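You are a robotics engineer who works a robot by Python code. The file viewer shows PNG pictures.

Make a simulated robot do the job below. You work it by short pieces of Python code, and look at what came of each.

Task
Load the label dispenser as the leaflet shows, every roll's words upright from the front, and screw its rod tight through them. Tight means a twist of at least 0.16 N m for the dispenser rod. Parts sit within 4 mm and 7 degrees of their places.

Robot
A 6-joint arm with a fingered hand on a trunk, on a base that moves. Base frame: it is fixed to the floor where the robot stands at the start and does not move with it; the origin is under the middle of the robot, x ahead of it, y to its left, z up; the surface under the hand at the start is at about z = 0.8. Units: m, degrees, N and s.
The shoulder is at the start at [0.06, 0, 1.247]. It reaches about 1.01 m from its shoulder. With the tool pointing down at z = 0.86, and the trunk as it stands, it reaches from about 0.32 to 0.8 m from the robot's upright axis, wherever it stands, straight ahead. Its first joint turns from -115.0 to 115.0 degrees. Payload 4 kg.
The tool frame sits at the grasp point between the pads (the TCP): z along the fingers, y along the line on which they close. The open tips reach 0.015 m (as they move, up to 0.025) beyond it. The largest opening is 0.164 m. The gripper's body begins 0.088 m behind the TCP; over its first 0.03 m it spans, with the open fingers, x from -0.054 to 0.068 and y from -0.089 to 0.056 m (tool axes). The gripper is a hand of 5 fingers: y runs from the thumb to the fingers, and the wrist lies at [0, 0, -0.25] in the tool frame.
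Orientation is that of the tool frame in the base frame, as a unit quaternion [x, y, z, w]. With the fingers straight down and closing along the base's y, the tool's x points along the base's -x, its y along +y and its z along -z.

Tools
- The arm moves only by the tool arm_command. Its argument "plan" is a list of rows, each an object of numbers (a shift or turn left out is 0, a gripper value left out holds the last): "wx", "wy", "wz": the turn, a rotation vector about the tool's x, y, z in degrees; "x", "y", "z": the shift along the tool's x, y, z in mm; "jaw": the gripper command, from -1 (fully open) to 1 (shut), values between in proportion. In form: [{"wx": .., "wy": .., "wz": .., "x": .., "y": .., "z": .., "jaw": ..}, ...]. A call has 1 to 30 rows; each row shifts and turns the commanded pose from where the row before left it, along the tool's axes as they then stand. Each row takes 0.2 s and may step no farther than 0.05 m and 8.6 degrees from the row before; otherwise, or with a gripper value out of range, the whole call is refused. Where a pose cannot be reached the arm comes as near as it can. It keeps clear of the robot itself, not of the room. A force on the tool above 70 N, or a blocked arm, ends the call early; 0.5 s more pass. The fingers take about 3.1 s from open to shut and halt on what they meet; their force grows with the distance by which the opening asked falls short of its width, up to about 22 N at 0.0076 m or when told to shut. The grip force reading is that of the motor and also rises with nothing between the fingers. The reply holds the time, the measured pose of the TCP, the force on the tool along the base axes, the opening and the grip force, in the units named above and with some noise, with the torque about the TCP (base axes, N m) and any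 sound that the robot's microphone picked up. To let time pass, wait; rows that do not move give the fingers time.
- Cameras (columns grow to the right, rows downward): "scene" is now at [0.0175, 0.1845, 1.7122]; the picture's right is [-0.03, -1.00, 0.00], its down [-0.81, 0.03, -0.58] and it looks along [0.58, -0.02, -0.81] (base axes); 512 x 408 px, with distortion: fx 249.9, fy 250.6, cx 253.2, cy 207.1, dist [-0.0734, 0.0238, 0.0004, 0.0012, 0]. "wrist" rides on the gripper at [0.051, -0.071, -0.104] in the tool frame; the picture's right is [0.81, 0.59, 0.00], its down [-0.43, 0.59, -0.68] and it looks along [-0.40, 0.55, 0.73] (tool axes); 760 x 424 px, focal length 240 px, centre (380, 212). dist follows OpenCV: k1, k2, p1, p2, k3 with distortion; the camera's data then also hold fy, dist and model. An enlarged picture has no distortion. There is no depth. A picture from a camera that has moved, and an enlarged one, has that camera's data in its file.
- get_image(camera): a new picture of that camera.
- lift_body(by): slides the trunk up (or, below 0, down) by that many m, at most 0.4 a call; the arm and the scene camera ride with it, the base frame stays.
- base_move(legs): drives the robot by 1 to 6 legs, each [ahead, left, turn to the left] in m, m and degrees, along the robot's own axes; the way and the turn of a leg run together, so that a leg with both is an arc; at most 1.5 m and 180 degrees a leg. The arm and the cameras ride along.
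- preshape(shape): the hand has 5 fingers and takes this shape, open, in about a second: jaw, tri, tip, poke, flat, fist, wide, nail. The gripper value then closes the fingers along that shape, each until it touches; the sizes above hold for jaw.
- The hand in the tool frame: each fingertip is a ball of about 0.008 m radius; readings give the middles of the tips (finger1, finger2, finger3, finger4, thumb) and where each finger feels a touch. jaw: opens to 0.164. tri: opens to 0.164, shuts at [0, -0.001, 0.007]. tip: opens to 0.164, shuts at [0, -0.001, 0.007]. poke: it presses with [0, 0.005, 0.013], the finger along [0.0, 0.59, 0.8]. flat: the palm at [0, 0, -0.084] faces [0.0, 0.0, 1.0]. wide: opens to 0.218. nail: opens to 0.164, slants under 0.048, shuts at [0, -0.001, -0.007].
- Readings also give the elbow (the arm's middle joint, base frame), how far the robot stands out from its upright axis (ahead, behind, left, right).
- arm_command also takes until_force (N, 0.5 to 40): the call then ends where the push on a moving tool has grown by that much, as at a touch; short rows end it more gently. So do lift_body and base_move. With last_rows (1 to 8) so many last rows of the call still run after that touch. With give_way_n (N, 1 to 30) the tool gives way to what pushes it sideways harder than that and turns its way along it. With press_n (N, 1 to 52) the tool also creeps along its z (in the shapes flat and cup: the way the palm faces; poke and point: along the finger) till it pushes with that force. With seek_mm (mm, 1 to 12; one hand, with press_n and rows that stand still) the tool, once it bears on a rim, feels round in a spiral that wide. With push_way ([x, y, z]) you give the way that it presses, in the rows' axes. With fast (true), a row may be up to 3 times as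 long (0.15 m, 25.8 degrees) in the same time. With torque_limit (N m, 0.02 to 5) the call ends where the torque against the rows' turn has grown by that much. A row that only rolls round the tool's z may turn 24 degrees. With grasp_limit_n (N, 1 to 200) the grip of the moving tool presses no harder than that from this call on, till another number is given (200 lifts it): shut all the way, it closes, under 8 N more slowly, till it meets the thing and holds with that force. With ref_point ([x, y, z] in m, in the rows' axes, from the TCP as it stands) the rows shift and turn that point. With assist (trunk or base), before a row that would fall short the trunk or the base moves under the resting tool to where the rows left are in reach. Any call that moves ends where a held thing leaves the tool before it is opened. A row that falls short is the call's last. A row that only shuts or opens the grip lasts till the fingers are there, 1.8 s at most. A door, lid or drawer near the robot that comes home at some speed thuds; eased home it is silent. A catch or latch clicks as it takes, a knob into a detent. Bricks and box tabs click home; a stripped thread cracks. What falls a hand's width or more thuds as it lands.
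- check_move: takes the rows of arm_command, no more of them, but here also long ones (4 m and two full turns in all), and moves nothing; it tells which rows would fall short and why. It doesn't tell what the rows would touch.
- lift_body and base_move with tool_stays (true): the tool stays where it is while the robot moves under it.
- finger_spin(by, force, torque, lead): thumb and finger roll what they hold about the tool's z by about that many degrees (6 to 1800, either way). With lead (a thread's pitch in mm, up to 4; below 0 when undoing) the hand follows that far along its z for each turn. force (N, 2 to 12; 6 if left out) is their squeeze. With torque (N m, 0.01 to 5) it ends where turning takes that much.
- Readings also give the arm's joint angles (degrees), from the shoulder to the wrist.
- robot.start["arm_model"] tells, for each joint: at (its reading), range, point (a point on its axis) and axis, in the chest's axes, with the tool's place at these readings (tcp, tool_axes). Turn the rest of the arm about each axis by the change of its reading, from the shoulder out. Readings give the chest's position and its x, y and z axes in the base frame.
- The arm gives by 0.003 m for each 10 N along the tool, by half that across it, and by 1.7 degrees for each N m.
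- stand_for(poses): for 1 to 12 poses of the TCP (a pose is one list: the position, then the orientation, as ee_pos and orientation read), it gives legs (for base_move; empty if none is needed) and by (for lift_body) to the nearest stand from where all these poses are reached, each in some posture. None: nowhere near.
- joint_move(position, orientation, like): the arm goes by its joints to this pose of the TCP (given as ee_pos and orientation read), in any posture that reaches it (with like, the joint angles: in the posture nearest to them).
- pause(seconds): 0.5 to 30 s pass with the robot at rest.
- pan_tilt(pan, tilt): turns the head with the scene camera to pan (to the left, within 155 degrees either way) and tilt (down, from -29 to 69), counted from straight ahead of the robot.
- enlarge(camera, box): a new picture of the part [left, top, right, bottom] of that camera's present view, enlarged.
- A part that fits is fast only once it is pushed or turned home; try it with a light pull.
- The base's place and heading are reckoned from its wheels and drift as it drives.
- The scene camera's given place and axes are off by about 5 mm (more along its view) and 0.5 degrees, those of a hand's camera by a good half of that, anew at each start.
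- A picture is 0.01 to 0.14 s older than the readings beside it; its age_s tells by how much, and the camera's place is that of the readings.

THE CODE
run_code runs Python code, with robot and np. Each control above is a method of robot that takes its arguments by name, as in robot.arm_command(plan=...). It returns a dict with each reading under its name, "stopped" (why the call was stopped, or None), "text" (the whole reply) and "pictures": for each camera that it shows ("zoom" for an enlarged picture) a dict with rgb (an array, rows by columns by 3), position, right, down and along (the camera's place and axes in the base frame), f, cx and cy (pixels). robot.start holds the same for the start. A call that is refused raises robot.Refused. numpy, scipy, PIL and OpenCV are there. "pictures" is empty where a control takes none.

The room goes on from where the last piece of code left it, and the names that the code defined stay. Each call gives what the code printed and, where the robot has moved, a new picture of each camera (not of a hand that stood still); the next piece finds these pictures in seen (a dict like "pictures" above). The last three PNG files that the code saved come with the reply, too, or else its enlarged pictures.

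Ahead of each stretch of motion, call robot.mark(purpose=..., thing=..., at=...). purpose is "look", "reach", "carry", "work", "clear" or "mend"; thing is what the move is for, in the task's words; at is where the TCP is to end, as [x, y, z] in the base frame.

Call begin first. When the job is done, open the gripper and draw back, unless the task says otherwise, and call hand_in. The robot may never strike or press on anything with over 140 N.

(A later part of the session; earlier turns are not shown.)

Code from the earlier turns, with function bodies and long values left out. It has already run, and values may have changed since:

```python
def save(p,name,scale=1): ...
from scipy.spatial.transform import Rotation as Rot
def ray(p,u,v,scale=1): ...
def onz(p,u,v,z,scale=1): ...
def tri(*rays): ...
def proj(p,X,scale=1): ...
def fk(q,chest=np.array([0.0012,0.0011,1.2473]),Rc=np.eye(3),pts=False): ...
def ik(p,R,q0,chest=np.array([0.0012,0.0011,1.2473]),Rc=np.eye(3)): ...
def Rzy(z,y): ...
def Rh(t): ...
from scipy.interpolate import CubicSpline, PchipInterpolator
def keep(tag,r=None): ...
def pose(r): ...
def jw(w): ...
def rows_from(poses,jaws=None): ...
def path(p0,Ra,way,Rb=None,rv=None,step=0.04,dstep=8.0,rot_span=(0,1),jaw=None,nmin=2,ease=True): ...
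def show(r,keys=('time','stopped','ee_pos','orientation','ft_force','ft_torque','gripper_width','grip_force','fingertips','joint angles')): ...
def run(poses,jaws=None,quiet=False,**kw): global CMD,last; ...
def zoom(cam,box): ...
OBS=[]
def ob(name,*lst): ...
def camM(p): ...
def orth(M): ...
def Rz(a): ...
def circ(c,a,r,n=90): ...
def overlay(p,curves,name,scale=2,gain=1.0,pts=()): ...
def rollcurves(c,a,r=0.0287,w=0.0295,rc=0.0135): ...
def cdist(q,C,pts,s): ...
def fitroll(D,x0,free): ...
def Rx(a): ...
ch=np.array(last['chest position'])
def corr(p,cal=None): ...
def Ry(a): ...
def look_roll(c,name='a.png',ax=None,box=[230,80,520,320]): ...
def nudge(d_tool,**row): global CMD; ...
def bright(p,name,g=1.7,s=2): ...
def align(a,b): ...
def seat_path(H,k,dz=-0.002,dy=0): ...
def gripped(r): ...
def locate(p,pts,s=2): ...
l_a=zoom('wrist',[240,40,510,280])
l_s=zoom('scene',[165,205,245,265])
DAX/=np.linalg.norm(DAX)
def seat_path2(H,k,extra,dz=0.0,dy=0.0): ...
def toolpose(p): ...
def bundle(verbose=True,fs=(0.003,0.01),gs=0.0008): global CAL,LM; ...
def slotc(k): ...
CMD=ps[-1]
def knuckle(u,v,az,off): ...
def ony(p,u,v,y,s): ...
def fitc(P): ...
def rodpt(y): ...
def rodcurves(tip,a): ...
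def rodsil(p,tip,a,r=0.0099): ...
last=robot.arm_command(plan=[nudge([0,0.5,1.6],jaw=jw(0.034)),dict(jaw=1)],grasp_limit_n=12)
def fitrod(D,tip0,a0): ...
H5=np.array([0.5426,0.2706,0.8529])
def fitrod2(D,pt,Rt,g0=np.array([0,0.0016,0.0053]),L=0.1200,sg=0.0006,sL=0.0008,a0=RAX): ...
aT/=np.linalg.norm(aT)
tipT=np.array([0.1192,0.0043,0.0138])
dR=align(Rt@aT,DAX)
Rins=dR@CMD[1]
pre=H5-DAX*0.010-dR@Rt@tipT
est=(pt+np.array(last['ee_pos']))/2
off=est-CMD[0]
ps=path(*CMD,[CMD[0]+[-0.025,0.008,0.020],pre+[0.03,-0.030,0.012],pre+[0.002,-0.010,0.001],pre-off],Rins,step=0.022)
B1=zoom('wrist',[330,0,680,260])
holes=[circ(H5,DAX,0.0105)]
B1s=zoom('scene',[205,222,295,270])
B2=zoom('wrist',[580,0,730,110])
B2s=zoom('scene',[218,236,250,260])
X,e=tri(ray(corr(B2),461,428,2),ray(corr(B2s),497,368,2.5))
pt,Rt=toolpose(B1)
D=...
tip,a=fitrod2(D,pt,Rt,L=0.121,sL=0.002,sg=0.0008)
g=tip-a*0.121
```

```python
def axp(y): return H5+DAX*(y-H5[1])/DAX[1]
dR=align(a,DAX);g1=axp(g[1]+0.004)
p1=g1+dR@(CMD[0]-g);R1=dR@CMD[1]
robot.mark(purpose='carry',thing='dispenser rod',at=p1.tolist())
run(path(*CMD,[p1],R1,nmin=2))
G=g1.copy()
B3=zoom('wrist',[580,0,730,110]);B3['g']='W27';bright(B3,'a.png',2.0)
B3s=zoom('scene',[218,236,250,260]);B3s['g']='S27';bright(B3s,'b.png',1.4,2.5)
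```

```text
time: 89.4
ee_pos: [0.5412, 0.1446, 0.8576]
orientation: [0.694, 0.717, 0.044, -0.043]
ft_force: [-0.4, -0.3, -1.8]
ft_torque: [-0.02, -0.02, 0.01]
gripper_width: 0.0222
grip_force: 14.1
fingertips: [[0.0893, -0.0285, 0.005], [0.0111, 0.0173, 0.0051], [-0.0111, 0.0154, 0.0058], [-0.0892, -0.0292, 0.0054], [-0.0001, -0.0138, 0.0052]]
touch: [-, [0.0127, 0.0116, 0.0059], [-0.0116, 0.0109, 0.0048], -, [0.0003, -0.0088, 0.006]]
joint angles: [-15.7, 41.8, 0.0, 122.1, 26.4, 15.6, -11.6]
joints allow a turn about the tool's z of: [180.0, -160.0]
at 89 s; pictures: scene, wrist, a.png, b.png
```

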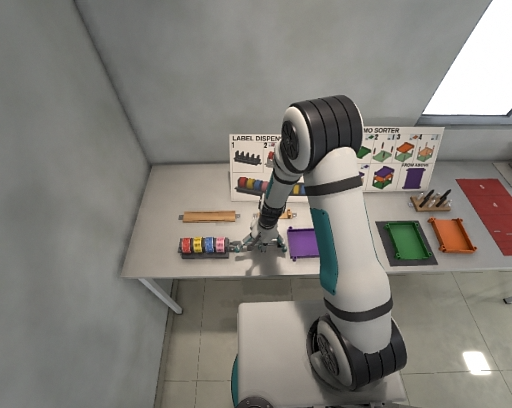

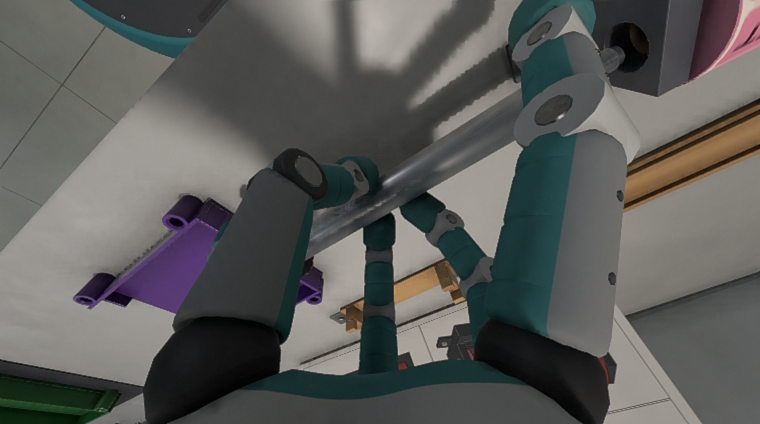

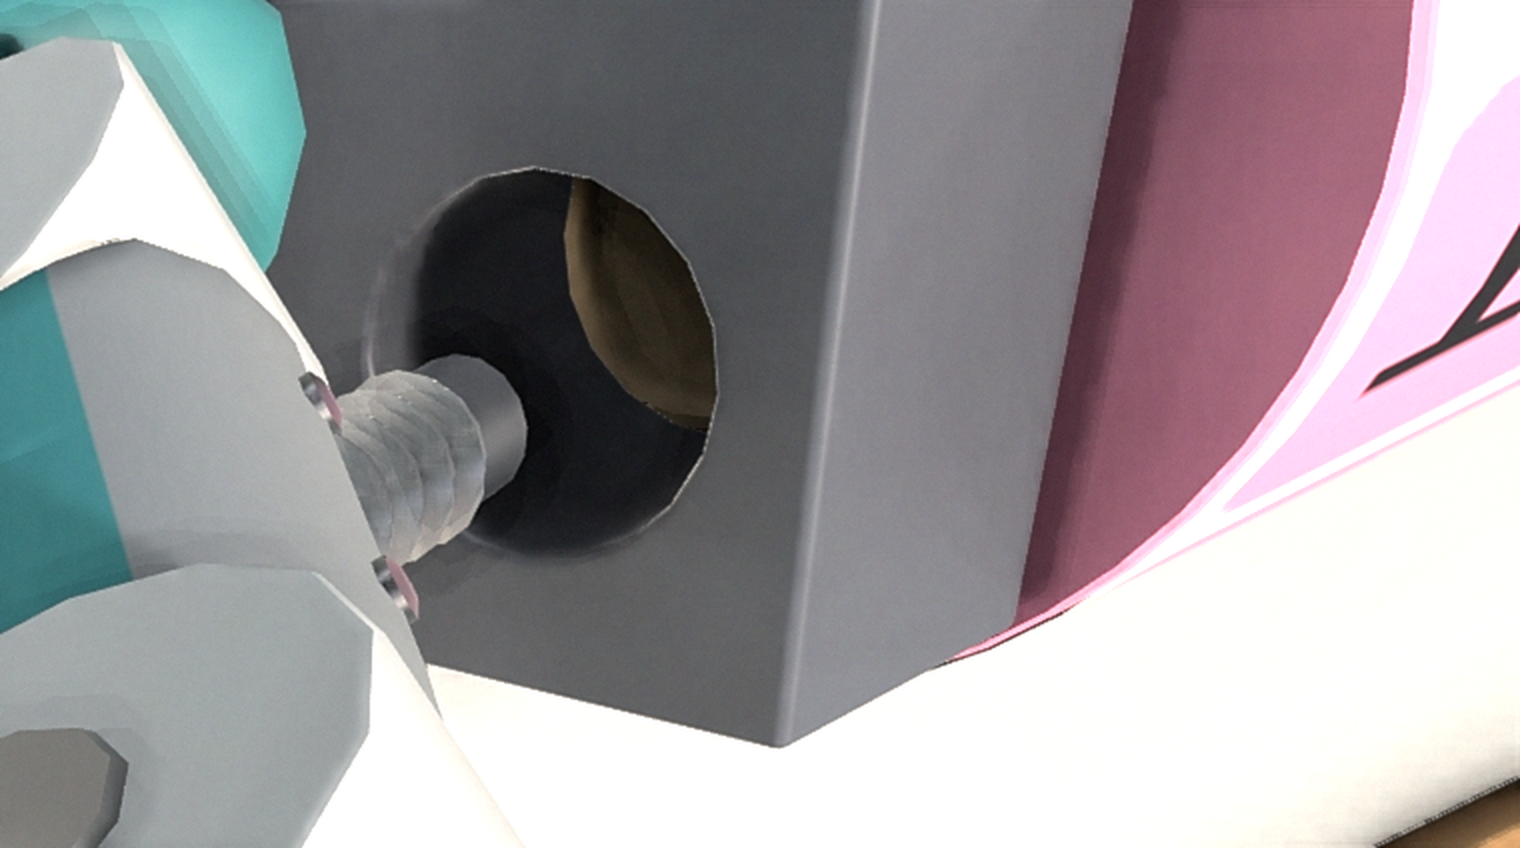

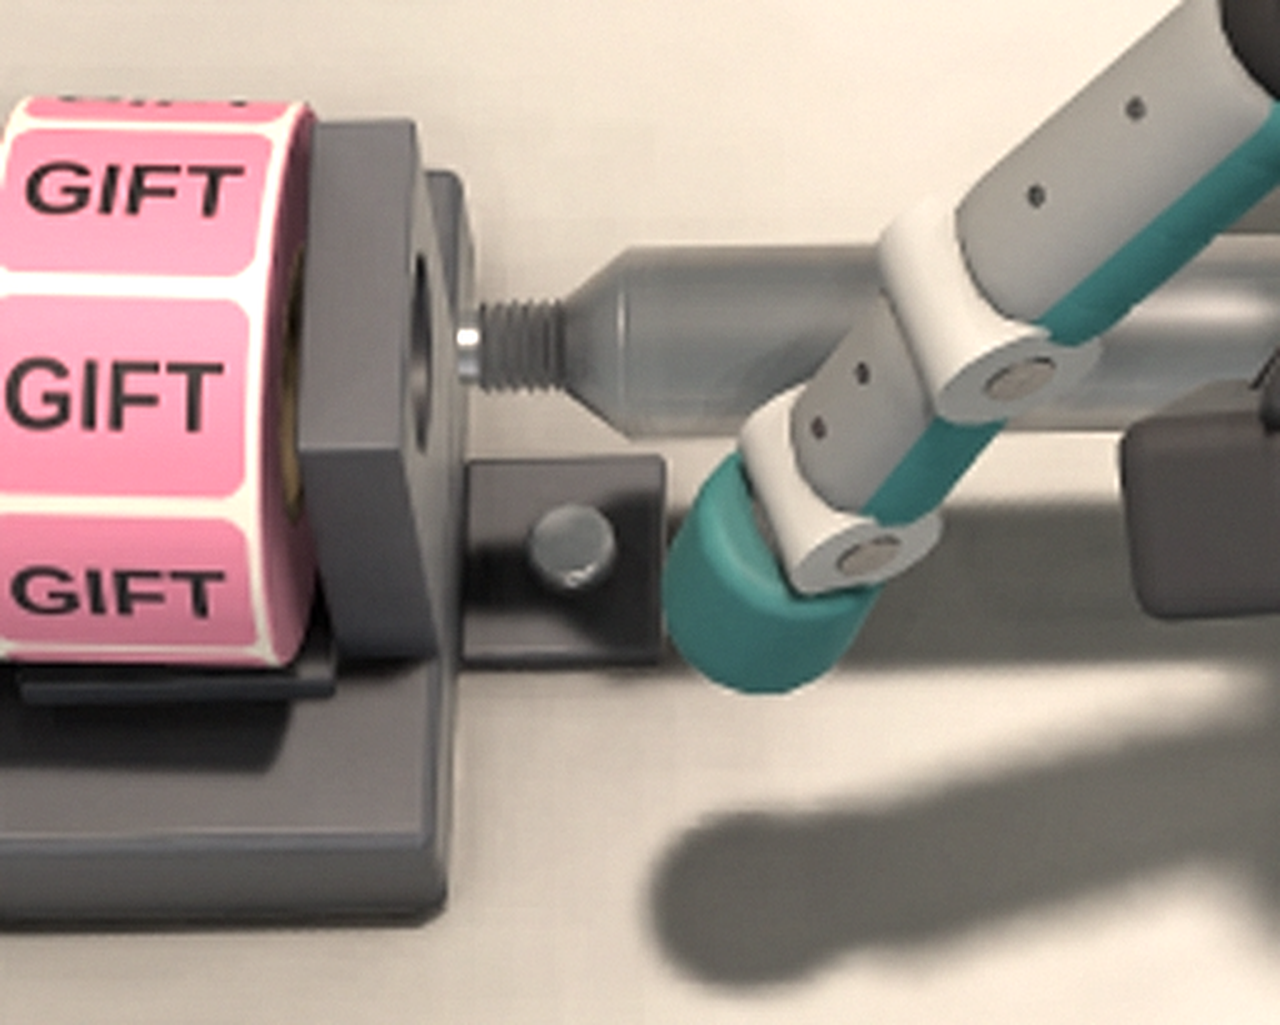

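```python
locate(B3,[('w5fr',781,748),('h5c',540,362)],2);OBS[-2:]=[]
locate(B3s,[('w5fr',414,120),('w5nr',403,447),('w5nl',301,449),('dbR',570,545),('h5c',418,352)],2.5);OBS[-5:]=[]
X,e=tri(ray(corr(B3),456,431,2),ray(corr(B3s),457,346,2.5));eo=X-axp(X[1]);print(X,e,'offset',eo*1000)
pt,Rt=toolpose(B3);print(pt,CMD[0])
shift=-np.clip(eo,-0.002,0.002)*[0.8,0,0.6]
def slide(dists,extras,shift=np.zeros(3)):
    ps=[CMD];offv=CMD[0]-G
    for d,ex in zip(dists,extras):
        E=Rot.from_rotvec(np.radians(ex)).as_matrix();ps.append((G+shift+DAX*d+E@offv,E@CMD[1]))
    return ps
ds=np.arange(1,9)*0.0042
ex=[np.array([2.0,0,2.4])*np.clip((d-0.020)/0.0136,0,1) for d in ds]
ps=slide(ds,ex,shift)
f1=ps[-1][0]+ps[-1][1]@np.array(last['fingertips'][0]);print('finger1',f1,np.hypot(f1[0]-0.5428,f1[2]-0.8505))
robot.mark(purpose='carry',thing='dispenser rod',at=(CMD[0]+DAX*0.095).tolist())
run(ps,until_force=5)
if not last['stopped']: G=G+shift+DAX*ds[-1]
B4=zoom('wrist',[330,0,760,260]);bright(B4,'a.png',1.6)
B4s=zoom('scene',[195,225,285,270]);bright(B4s,'b.png',1.3,2.5)
```

```text
offset [-0.0676 -0.4009 -0.6974] [-0.0667  0.0005  0.0139] res [ 0.2 -0.4 -0.4  0.3]
offset [-0.0003  0.0245 -0.0364] [ 0.0193 -0.0016 -0.0121] res [ 0.1  0.2 -0.1  0.  -0.1 -0.  -0.1 -0.   0.6 -0.1]
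[0.5435 0.2671 0.8525] [0.2492 0.2492] offset [ 0.9728  0.     -0.4145]
[0.5416 0.1447 0.8565] [0.5401 0.1439 0.858 ]
finger1 [0.505  0.2639 0.8674] 0.041398648119992366
time: 91.5
ee_pos: [0.5402, 0.178, 0.8572]
orientation: [0.679, 0.73, 0.055, -0.056]
ft_force: [2.3, -1.4, -2.6]
ft_torque: [-0.03, -0.01, -0.18]
gripper_width: 0.0216
grip_force: 14.3
fingertips: [[0.0893, -0.0285, 0.005], [0.0118, 0.017, 0.006], [-0.0111, 0.0154, 0.0058], [-0.0901, -0.0306, 0.0041], [-0.0001, -0.0138, 0.0052]]
touch: [-, [0.0121, 0.0123, 0.0067], [-0.0107, 0.0106, 0.0052], [-0.0843, -0.0233, -0.0089], [-0.0005, -0.0087, 0.0068]]
joint angles: [-18.9, 42.6, 0.0, 120.5, 31.8, 16.6, -15.9]
joints allow a turn about the tool's z of: [190.0, -150.0]
at 92 s; pictures: scene, wrist, a.png, b.png
```

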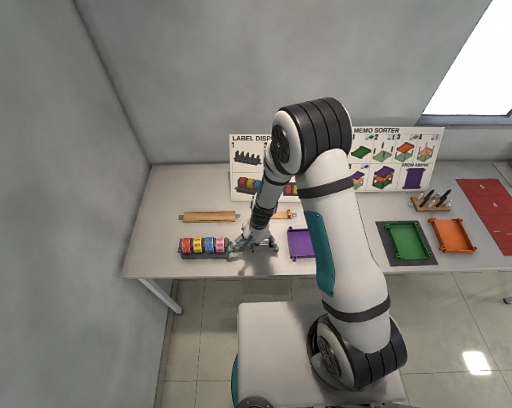

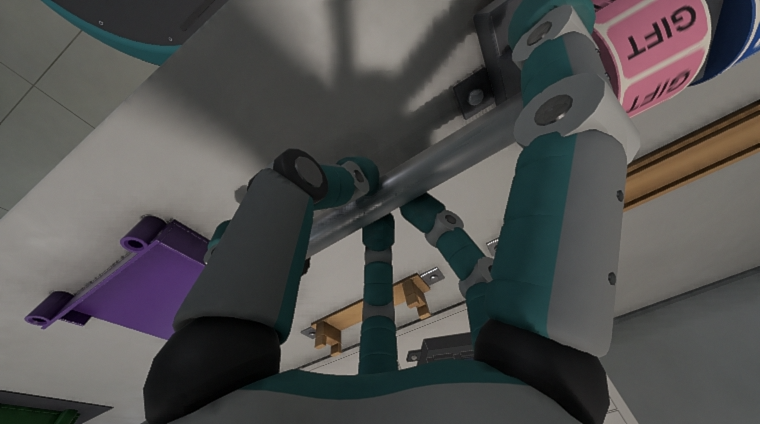

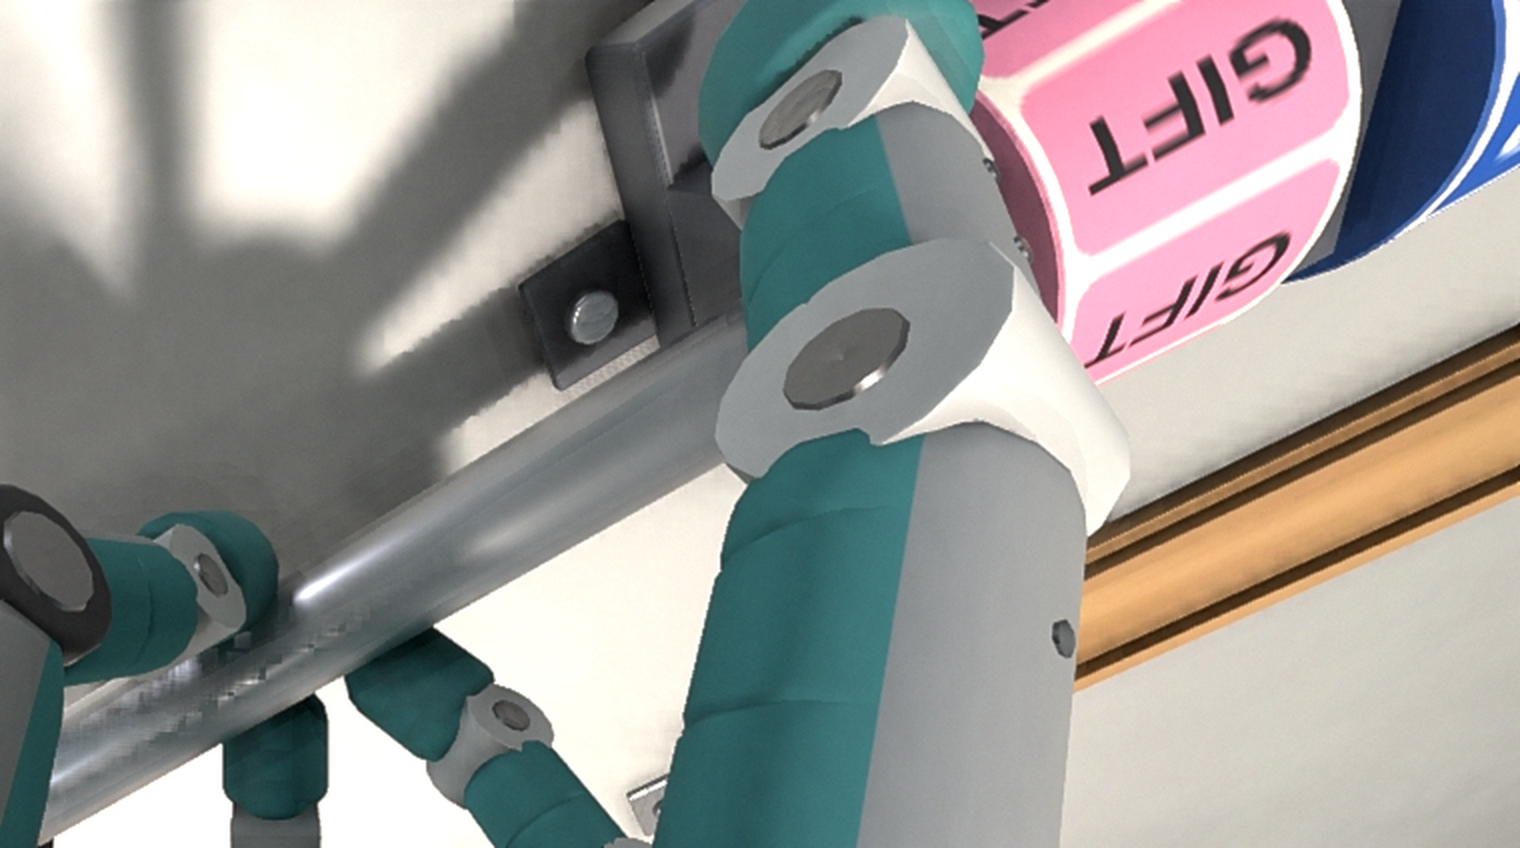

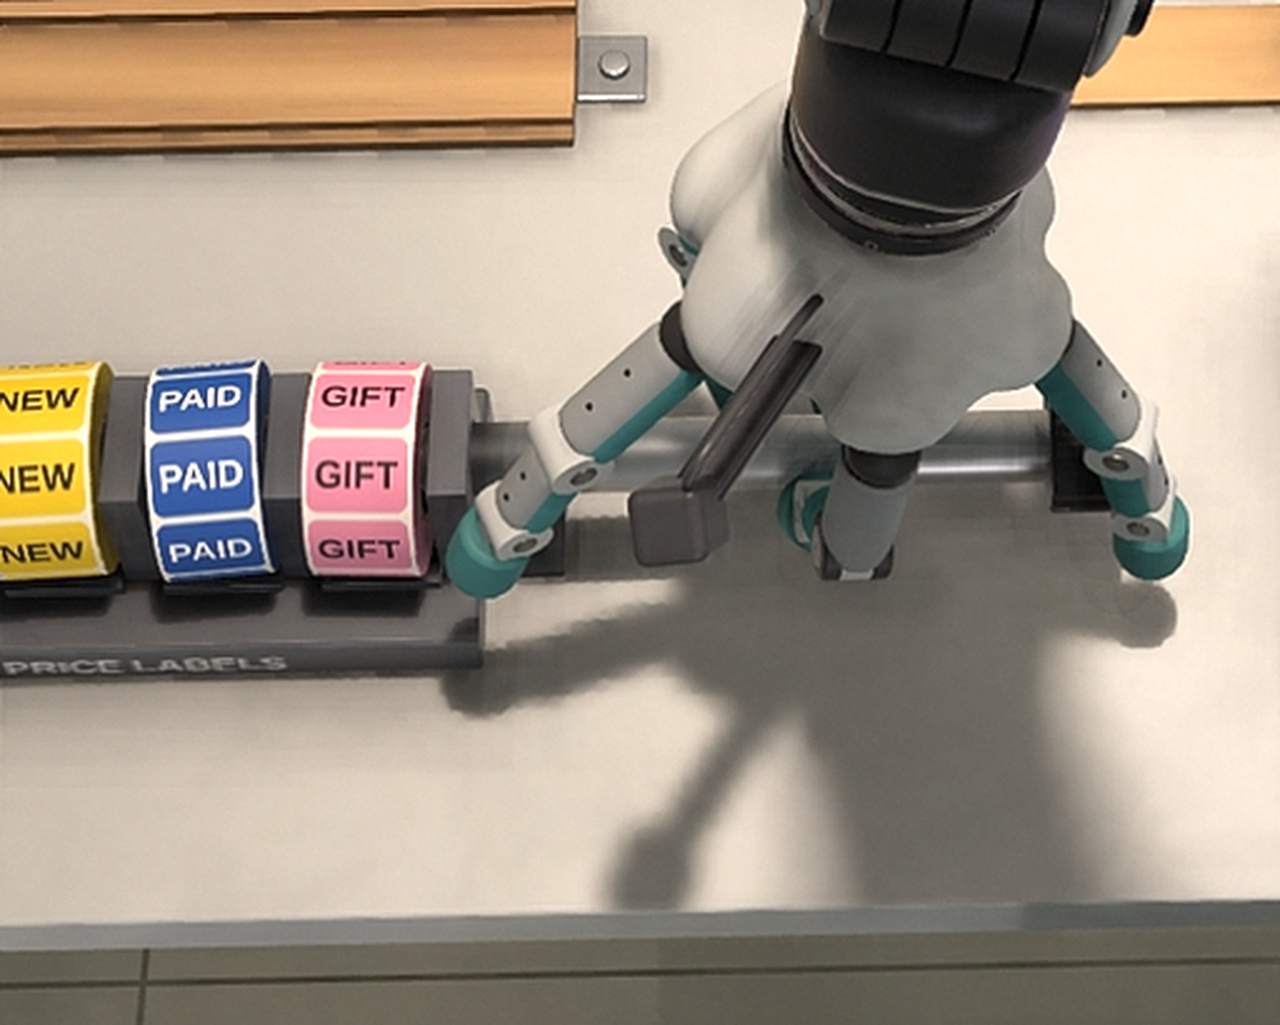

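```python
ds=np.arange(1,14)*0.0046
ex=[np.array([0,0,-1.3])*np.clip(d/0.009,0,1) for d in ds]
ps=slide(ds,ex)
f1=ps[-1][0]+ps[-1][1]@np.array(last['fingertips'][0]);print('finger1',f1,np.hypot(f1[0]-slotc(3)[0],f1[2]-0.8505),ps[-1][0])
robot.mark(purpose='carry',thing='dispenser rod',at=ps[-1][0].tolist())
run(ps,until_force=7)
B5=zoom('wrist',[330,0,760,260]);bright(B5,'a.png',1.6)
B5s=zoom('scene',[180,225,270,270]);bright(B5s,'b.png',1.3,2.5)
```

```text
finger1 [0.508  0.3245 0.8674] 0.03945165675167084 [0.541  0.2371 0.8581]
time: 94.6
ee_pos: [0.5408, 0.2363, 0.8569]
orientation: [0.685, 0.724, 0.056, -0.057]
ft_force: [2.5, -0.5, -3.3]
ft_torque: [-0.03, 0.03, -0.03]
gripper_width: 0.0223
grip_force: 13.7
fingertips: [[0.0893, -0.0285, 0.005], [0.012, 0.0173, 0.0052], [-0.0111, 0.0154, 0.0058], [-0.0895, -0.0298, 0.0045], [-0.0001, -0.0138, 0.0052]]
touch: [-, [0.013, 0.0116, 0.0068], [-0.0104, 0.0104, 0.0051], [-0.0837, -0.0224, -0.0101], [0.0005, -0.0091, 0.0062]]
joint angles: [-26.0, 44.0, 0.0, 116.4, 28.6, 17.8, -4.4]
joints allow a turn about the tool's z of: [180.0, -170.0]
at 95 s; pictures: scene, wrist, a.png, b.png
```

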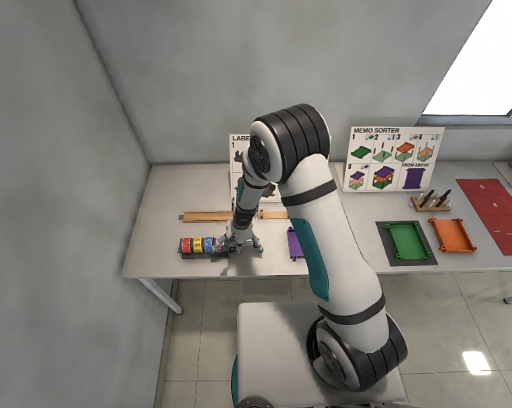

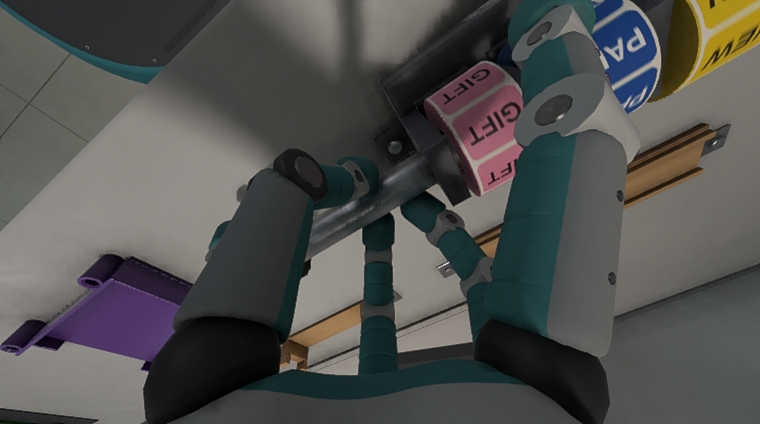

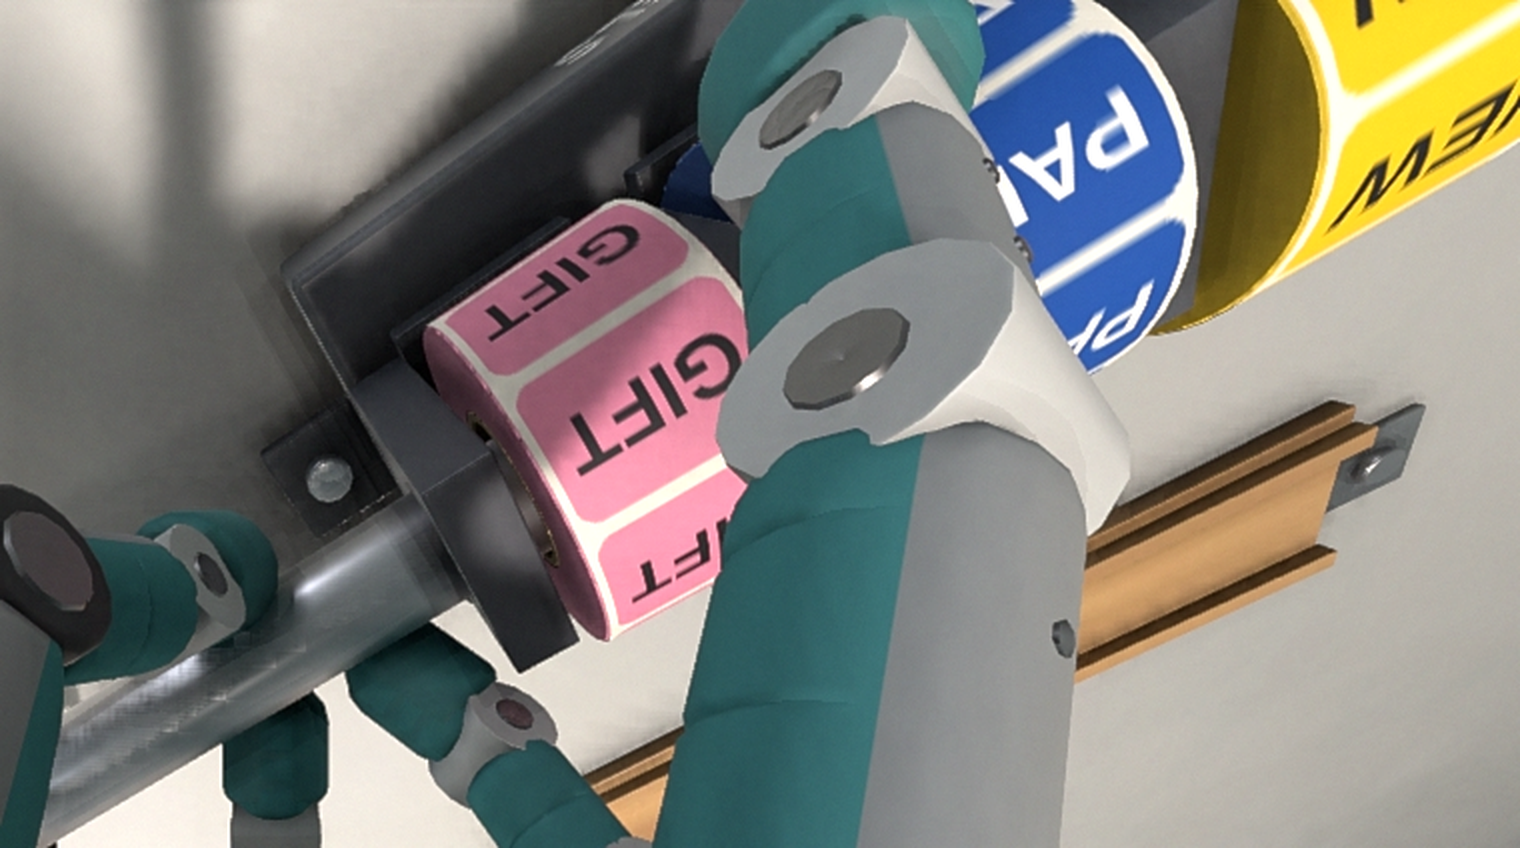

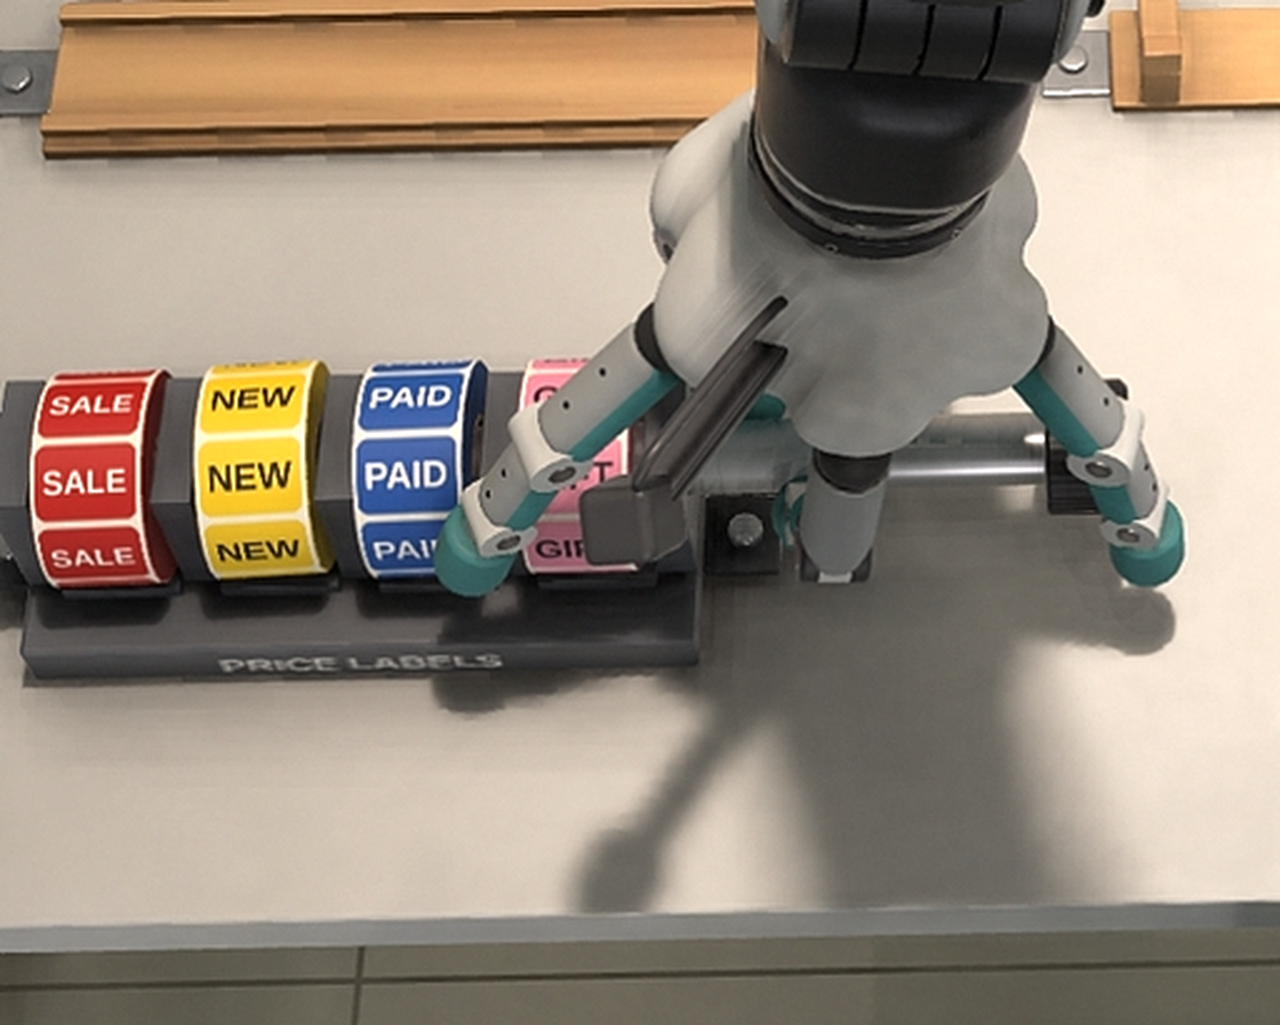

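```python
# finger 3 knuckles from the earlier scene picture
ptl,Rtl=toolpose(l_a)
for nm,(u,v) in dict(PIP=(49,728),DIP=(157,744)).items():
    o,d=ray(corr(l_s),u,v,2.5);o=Rtl.T@(o-ptl);d=Rtl.T@d
    e=np.array([np.cos(np.radians(126)),np.sin(np.radians(126)),0]);nn=np.array([-e[1],e[0],0]);nn*=np.sign(nn@o)
    P=o+d*(0.010-o@nn)/(d@nn);print(nm,P@e,P[2])
def handmodel(w,abd=0):
    s=w/2+0.008;S=[]
    for az in (-90,54+abd,126+abd):
        e=np.array([np.cos(np.radians(az)),np.sin(np.radians(az)),0]);th=az==-90
        pip=np.interp(s,[0.008,0.034,0.055],[0.044,0.060,0.070])+(0.007 if th else 0);dip=np.interp(s,[0.008,0.034,0.055],[0.027,0.048,0.066])
        ch_=[e*0.04+[0,0,-0.085],e*pip+[0,0,-0.043],e*dip+[0,0,-0.012],e*s+[0,0,0.006]]
        for a_,b_ in zip(ch_[:-1],ch_[1:]):
            for t in (0,.33,.66,1): S.append(np.r_[a_+(b_-a_)*t,0.0115 if (t==0 or t==1) and b_[2]<0 else 0.010])
    for sg in (1,-1):
        for end in ([0.113,-0.037,-0.011],[0.089,-0.029,0.005]):
            for t in np.linspace(0,1,6): S.append(np.r_[(np.array([0.038,-0.012,-0.085])*(1-t)+np.array(end)*t)*[sg,1,1],0.011])
    for z_,r_ in [(-0.098,0.046),(-0.115,0.044),(-0.135,0.028),(-0.17,0.032),(-0.21,0.036)]:
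        for az in range(0,360,30): S.append([r_*np.cos(np.radians(az)),r_*np.sin(np.radians(az)),z_,0.011])
    S.append([0.051,-0.071,-0.108,0.02]);S.append([0,0,-0.25,0.06])
    return np.array(S)
def boxd(P,lo,hi): return np.linalg.norm(np.maximum(np.maximum(np.array(lo)-P,P-np.array(hi)),0),axis=1)
def cyld(P,y0,y1,r,z=0.8529):
    rad=np.hypot(P[:,0]-(H5[0]+0.0175*(P[:,1]-H5[1])),P[:,2]-z)-r;ax=np.maximum(y0-P[:,1],P[:,1]-y1)
    return np.where((rad<0)&(ax<0),np.maximum(rad,ax),np.hypot(np.maximum(rad,0),np.maximum(ax,0)))
def clear(p,R,w,ky=0.1456,kz=0.850,abd=0):
    S=handmodel(w,abd);P=p+S[:,:3]@R.T;r=S[:,3]
    return dict(table=(P[:,2]-0.8005-r).min(),purple=(boxd(P,[0.478,-0.14,0.8],[0.63,0.029,0.8255])-r).min(),walls=(boxd(P,[0.524,0.2706,0.8],[0.565,0.458,0.869])-r).min(),
        base=(boxd(P,[0.503,0.268,0.8],[0.585,0.46,0.821])-r).min(),rolls=(cyld(P,0.282,0.446,0.029,0.851)-r).min(),knob=(cyld(P,ky,ky+0.025,0.018,kz)-r).min(),rod=(cyld(P,ky,0.27,0.010,kz)-r).min())
def Rsp(t): return Rz(-1.0)@Rh(t)
def fmt(d): return {k:round(v*1000) for k,v in d.items()}
Kc=np.array([0.5406,0.158,0.8498])
for t in (15,17,20,23):
    R=Rsp(t);p=Kc-R@[0,0,0.0072];print(t,fmt(clear(p,R,0.05)),ik(p,R,[10,70,0,100,80,70,0],ch)[0].round())
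    p=axp(0.25)-R@[0,0,0.0072];print('   spin',fmt(clear(p,R,0.042,0.2375,0.853,abd=20)),ik(p,R,[0,70,0,100,80,70,0],ch)[0].round())
```

```text
PIP 0.06026620649405303 -0.04434666215073679
DIP 0.04878143786543523 -0.013356986752001143
15 {'table': 4, 'purple': 2, 'walls': 96, 'base': 108, 'rolls': 107, 'knob': 4, 'rod': 12} [ 13.  72.   0. 105.  77.  76.   3.]
   spin {'table': 1, 'purple': 34, 'walls': 9, 'base': 17, 'rolls': 16, 'knob': 0, 'rod': 8} [  0.  72.   0. 107.  91.  75.   1.]
17 {'table': 7, 'purple': 7, 'walls': 95, 'base': 108, 'rolls': 106, 'knob': 4, 'rod': 12} [ 13.  71.   0. 106.  77.  74.   3.]
   spin {'table': 3, 'purple': 43, 'walls': 8, 'base': 18, 'rolls': 15, 'knob': 0, 'rod': 8} [ -0.  70.   0. 108.  91.  73.   2.]
20 {'table': 8, 'purple': 11, 'walls': 93, 'base': 107, 'rolls': 104, 'knob': 3, 'rod': 11} [ 12.  69.   0. 108.  78.  71.   3.]
   spin {'table': 7, 'purple': 55, 'walls': 7, 'base': 19, 'rolls': 13, 'knob': -1, 'rod': 7} [ -1.  68.   0. 110.  91.  70.   2.]
23 {'table': 10, 'purple': 16, 'walls': 91, 'base': 105, 'rolls': 102, 'knob': 3, 'rod': 11} [ 12.  67.   0. 110.  78.  68.   4.]
   spin {'table': 10, 'purple': 68, 'walls': 5, 'base': 20, 'rolls': 12, 'knob': -1, 'rod': 7} [ -2.  66.   0. 111.  91.  67.   3.]
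at 95 s; pictures: none, as the robot has not moved
```

```python
TS=19
Rk=Rsp(TS);pk=Kc-Rk@[0,0,0.0072]
pre=pk+np.array([-0.0005,-0.028,0.012])
p0=CMD[0]
way=np.array([p0,p0+[0,-0.004,0.030],p0+[0,-0.035,0.058],pre+[0,-0.004,0.045],pre+[0,-0.003,0.016],pre])
tk=np.array([0,2.5,6,14,18.5,21]);f=PchipInterpolator(tk,way)
rv=Rot.from_matrix(Rk@CMD[1].T).as_rotvec();print(np.degrees(np.linalg.norm(rv)))
v=np.array([0,0,1.5,4,6.5]+[7.5]*11+[6,3.5,1,0,0]);aa=np.r_[0,np.cumsum(v)]/v.sum()
ps=[(f(i),Rot.from_rotvec(rv*aa[i]).as_matrix()@CMD[1]) for i in range(22)]
qq=last['joint angles']
for p,R in ps:
    qq,e=ik(p,R,qq,ch);print(p.round(3),qq.round(),round(e,1),fmt(clear(p,R,0.05)))
print(robot.check_move(plan=rows_from(ps))['text'])
```

```text
108.07833901677206
[0.541 0.237 0.858] [-26.  44.   0. 116.  29.  18.  -4.] 0.0 {'table': 27, 'purple': 85, 'walls': 1, 'base': 26, 'rolls': 0, 'knob': -6, 'rod': 2}
[0.541 0.236 0.871] [-26.  42.   0. 117.  27.  19.  -2.] 0.0 {'table': 41, 'purple': 89, 'walls': 3, 'base': 39, 'rolls': 7, 'knob': -5, 'rod': 3}
[0.541 0.234 0.883] [-26.  41.   0. 118.  26.  20.  -1.] 0.0 {'table': 52, 'purple': 92, 'walls': 9, 'base': 50, 'rolls': 15, 'knob': -1, 'rod': 7}
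[0.541 0.231 0.893] [-25.  39.   0. 118.  26.  22.  -1.] 0.0 {'table': 62, 'purple': 95, 'walls': 18, 'base': 61, 'rolls': 23, 'knob': 6, 'rod': 14}
[0.541 0.223 0.904] [-22.  38.   0. 119.  30.  25.  -3.] 0.0 {'table': 71, 'purple': 95, 'walls': 32, 'base': 73, 'rolls': 34, 'knob': 17, 'rod': 25}
[0.541 0.213 0.913] [-19.  37.   0. 118.  35.  29.  -6.] 0.0 {'table': 78, 'purple': 95, 'walls': 46, 'base': 85, 'rolls': 45, 'knob': 29, 'rod': 34}
[0.541 0.202 0.916] [-15.  38.   0. 118.  39.  34.  -7.] 0.0 {'table': 80, 'purple': 93, 'walls': 58, 'base': 93, 'rolls': 53, 'knob': 27, 'rod': 33}
[0.541 0.191 0.916] [-12.  39.   0. 117.  43.  38.  -8.] 0.0 {'table': 80, 'purple': 90, 'walls': 68, 'base': 99, 'rolls': 58, 'knob': 22, 'rod': 30}
[0.541 0.178 0.916] [ -8.  41.   0. 116.  46.  42.  -9.] 0.0 {'table': 80, 'purple': 88, 'walls': 73, 'base': 107, 'rolls': 65, 'knob': 18, 'rod': 26}
[0.541 0.165 0.915] [ -4.  43.   0. 115.  49.  47.  -8.] 0.0 {'table': 81, 'purple': 88, 'walls': 79, 'base': 117, 'rolls': 75, 'knob': 14, 'rod': 22}
[0.54  0.151 0.914] [  0.  45.   0. 114.  51.  51.  -8.] 0.0 {'table': 78, 'purple': 87, 'walls': 88, 'base': 127, 'rolls': 88, 'knob': 16, 'rod': 23}
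[0.54  0.139 0.913] [  4.  47.   0. 113.  53.  55.  -6.] 0.0 {'table': 75, 'purple': 74, 'walls': 99, 'base': 138, 'rolls': 102, 'knob': 22, 'rod': 27}
[0.54  0.129 0.912] [  7.  50.   0. 113.  55.  58.  -5.] 0.0 {'table': 73, 'purple': 64, 'walls': 111, 'base': 145, 'rolls': 117, 'knob': 28, 'rod': 32}
[0.54  0.122 0.911] [ 10.  52.   0. 112.  57.  62.  -3.] 0.0 {'table': 69, 'purple': 57, 'walls': 122, 'base': 152, 'rolls': 129, 'knob': 30, 'rod': 35}
[0.54  0.119 0.909] [ 12.  54.   0. 111.  60.  65.  -1.] 0.0 {'table': 66, 'purple': 51, 'walls': 130, 'base': 154, 'rolls': 139, 'knob': 30, 'rod': 35}
[0.54  0.119 0.906] [ 13.  57.   0. 111.  64.  67.   1.] 0.0 {'table': 61, 'purple': 46, 'walls': 136, 'base': 153, 'rolls': 142, 'knob': 27, 'rod': 31}
[0.54  0.119 0.899] [ 15.  60.   0. 111.  67.  69.   3.] 0.0 {'table': 55, 'purple': 41, 'walls': 135, 'base': 151, 'rolls': 142, 'knob': 23, 'rod': 27}
[0.54  0.12  0.891] [ 16.  62.   0. 111.  70.  71.   4.] 0.0 {'table': 47, 'purple': 36, 'walls': 133, 'base': 148, 'rolls': 140, 'knob': 20, 'rod': 23}
[0.54  0.12  0.884] [ 17.  64.   0. 110.  72.  72.   5.] 0.0 {'table': 39, 'purple': 32, 'walls': 131, 'base': 145, 'rolls': 139, 'knob': 19, 'rod': 20}
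[0.54  0.121 0.877] [ 17.  66.   0. 109.  73.  72.   5.] 0.0 {'table': 33, 'purple': 28, 'walls': 129, 'base': 143, 'rolls': 137, 'knob': 18, 'rod': 19}
[0.54  0.122 0.871] [ 17.  67.   0. 109.  73.  72.   5.] 0.0 {'table': 26, 'purple': 22, 'walls': 126, 'base': 141, 'rolls': 135, 'knob': 17, 'rod': 19}
[0.54  0.123 0.864] [ 16.  68.   0. 108.  73.  72.   4.] 0.0 {'table': 20, 'purple': 16, 'walls': 123, 'base': 137, 'rolls': 133, 'knob': 16, 'rod': 18}
every row is in reach
fingertips at the last pose, as now bent (base frame): [[0.63, 0.136, 0.889], [0.553, 0.122, 0.846], [0.53, 0.124, 0.847], [0.451, 0.138, 0.89], [0.541, 0.133, 0.875]]
at 95 s; pictures: scene, wrist
```

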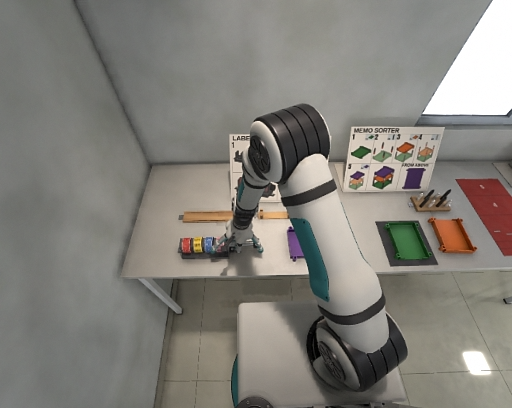

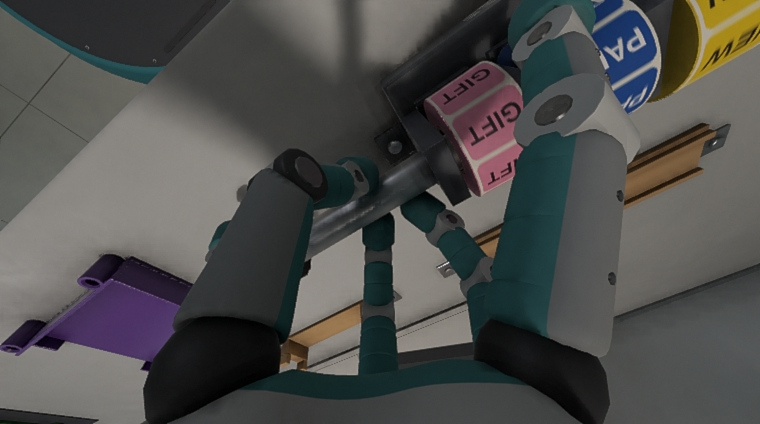

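```python
robot.mark(purpose='clear',thing='dispenser rod',at=(p0+[0,-0.004,0.03]).tolist())
last=robot.arm_command(plan=[dict(jaw=jw(0.044)),dict()]);show(last)
C0=zoom('scene',[180,225,270,270]);bright(C0,'c.png',1.3,2.5)
if abs(last['fingertips'][3][0])>0.103:
    robot.mark(purpose='reach',thing='knob of the dispenser rod',at=pk.tolist())
    run(ps,[None]*6+[jw(0.052)]*16)
C1=zoom('wrist',[250,40,560,280]);C1['g']='W30'
tip=axp(0.359)+[0,0,0.0012];a=tip-Kc;a/=np.linalg.norm(a)
overlay(C1,rodcurves(tip,a)+rodsil(C1,tip,a),'a.png',gain=1.5,pts=[LM[n] for n in LM if n[:2] in('w5','db')])
C1s=zoom('scene',[200,220,300,275]);C1s['g']='S30'
overlay(C1s,rodcurves(tip,a)+rodsil(C1s,tip,a),'b.png',scale=2.5,gain=1.2,pts=[LM[n] for n in LM if n[:2] in('w5','db')]);
```

```text
time: 96.5
ee_pos: [0.5407, 0.2363, 0.8569]
orientation: [0.684, 0.725, 0.057, -0.057]
ft_force: [-0.4, -0.8, 0.0]
mean force: [0.17, -0.27, -0.42]
ft_torque: [0.0, 0.0, 0.03]
gripper_width: 0.0448
grip_force: 0.0
fingertips: [[0.11, -0.0358, -0.0087], [0.0184, 0.0238, 0.0065], [-0.0179, 0.0238, 0.0068], [-0.1123, -0.036, -0.0108], [0.0003, -0.03, 0.0059]]
joint angles: [-25.9, 44.0, 0.0, 116.3, 29.0, 17.8, -4.9]
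joints allow a turn about the tool's z of: [180.0, -170.0]
time: 101.5
ee_pos: [0.5402, 0.1233, 0.8634]
orientation: [0.814, -0.007, 0.005, -0.581]
ft_force: [0.8, 0.6, -0.3]
ft_torque: [-0.02, 0.02, 0.01]
gripper_width: 0.0497
grip_force: 0.1
fingertips: [[0.1124, -0.0372, -0.0101], [0.02, 0.0278, 0.0067], [-0.0201, 0.0258, 0.0072], [-0.1123, -0.036, -0.0108], [0.0004, -0.0339, 0.0071]]
joint angles: [16.1, 67.5, 0.0, 108.1, 73.5, 72.2, 4.4]
joints allow a turn about the tool's z of: [160.0, -170.0]
at 102 s; pictures: scene, wrist, c.png, a.png, b.png
```

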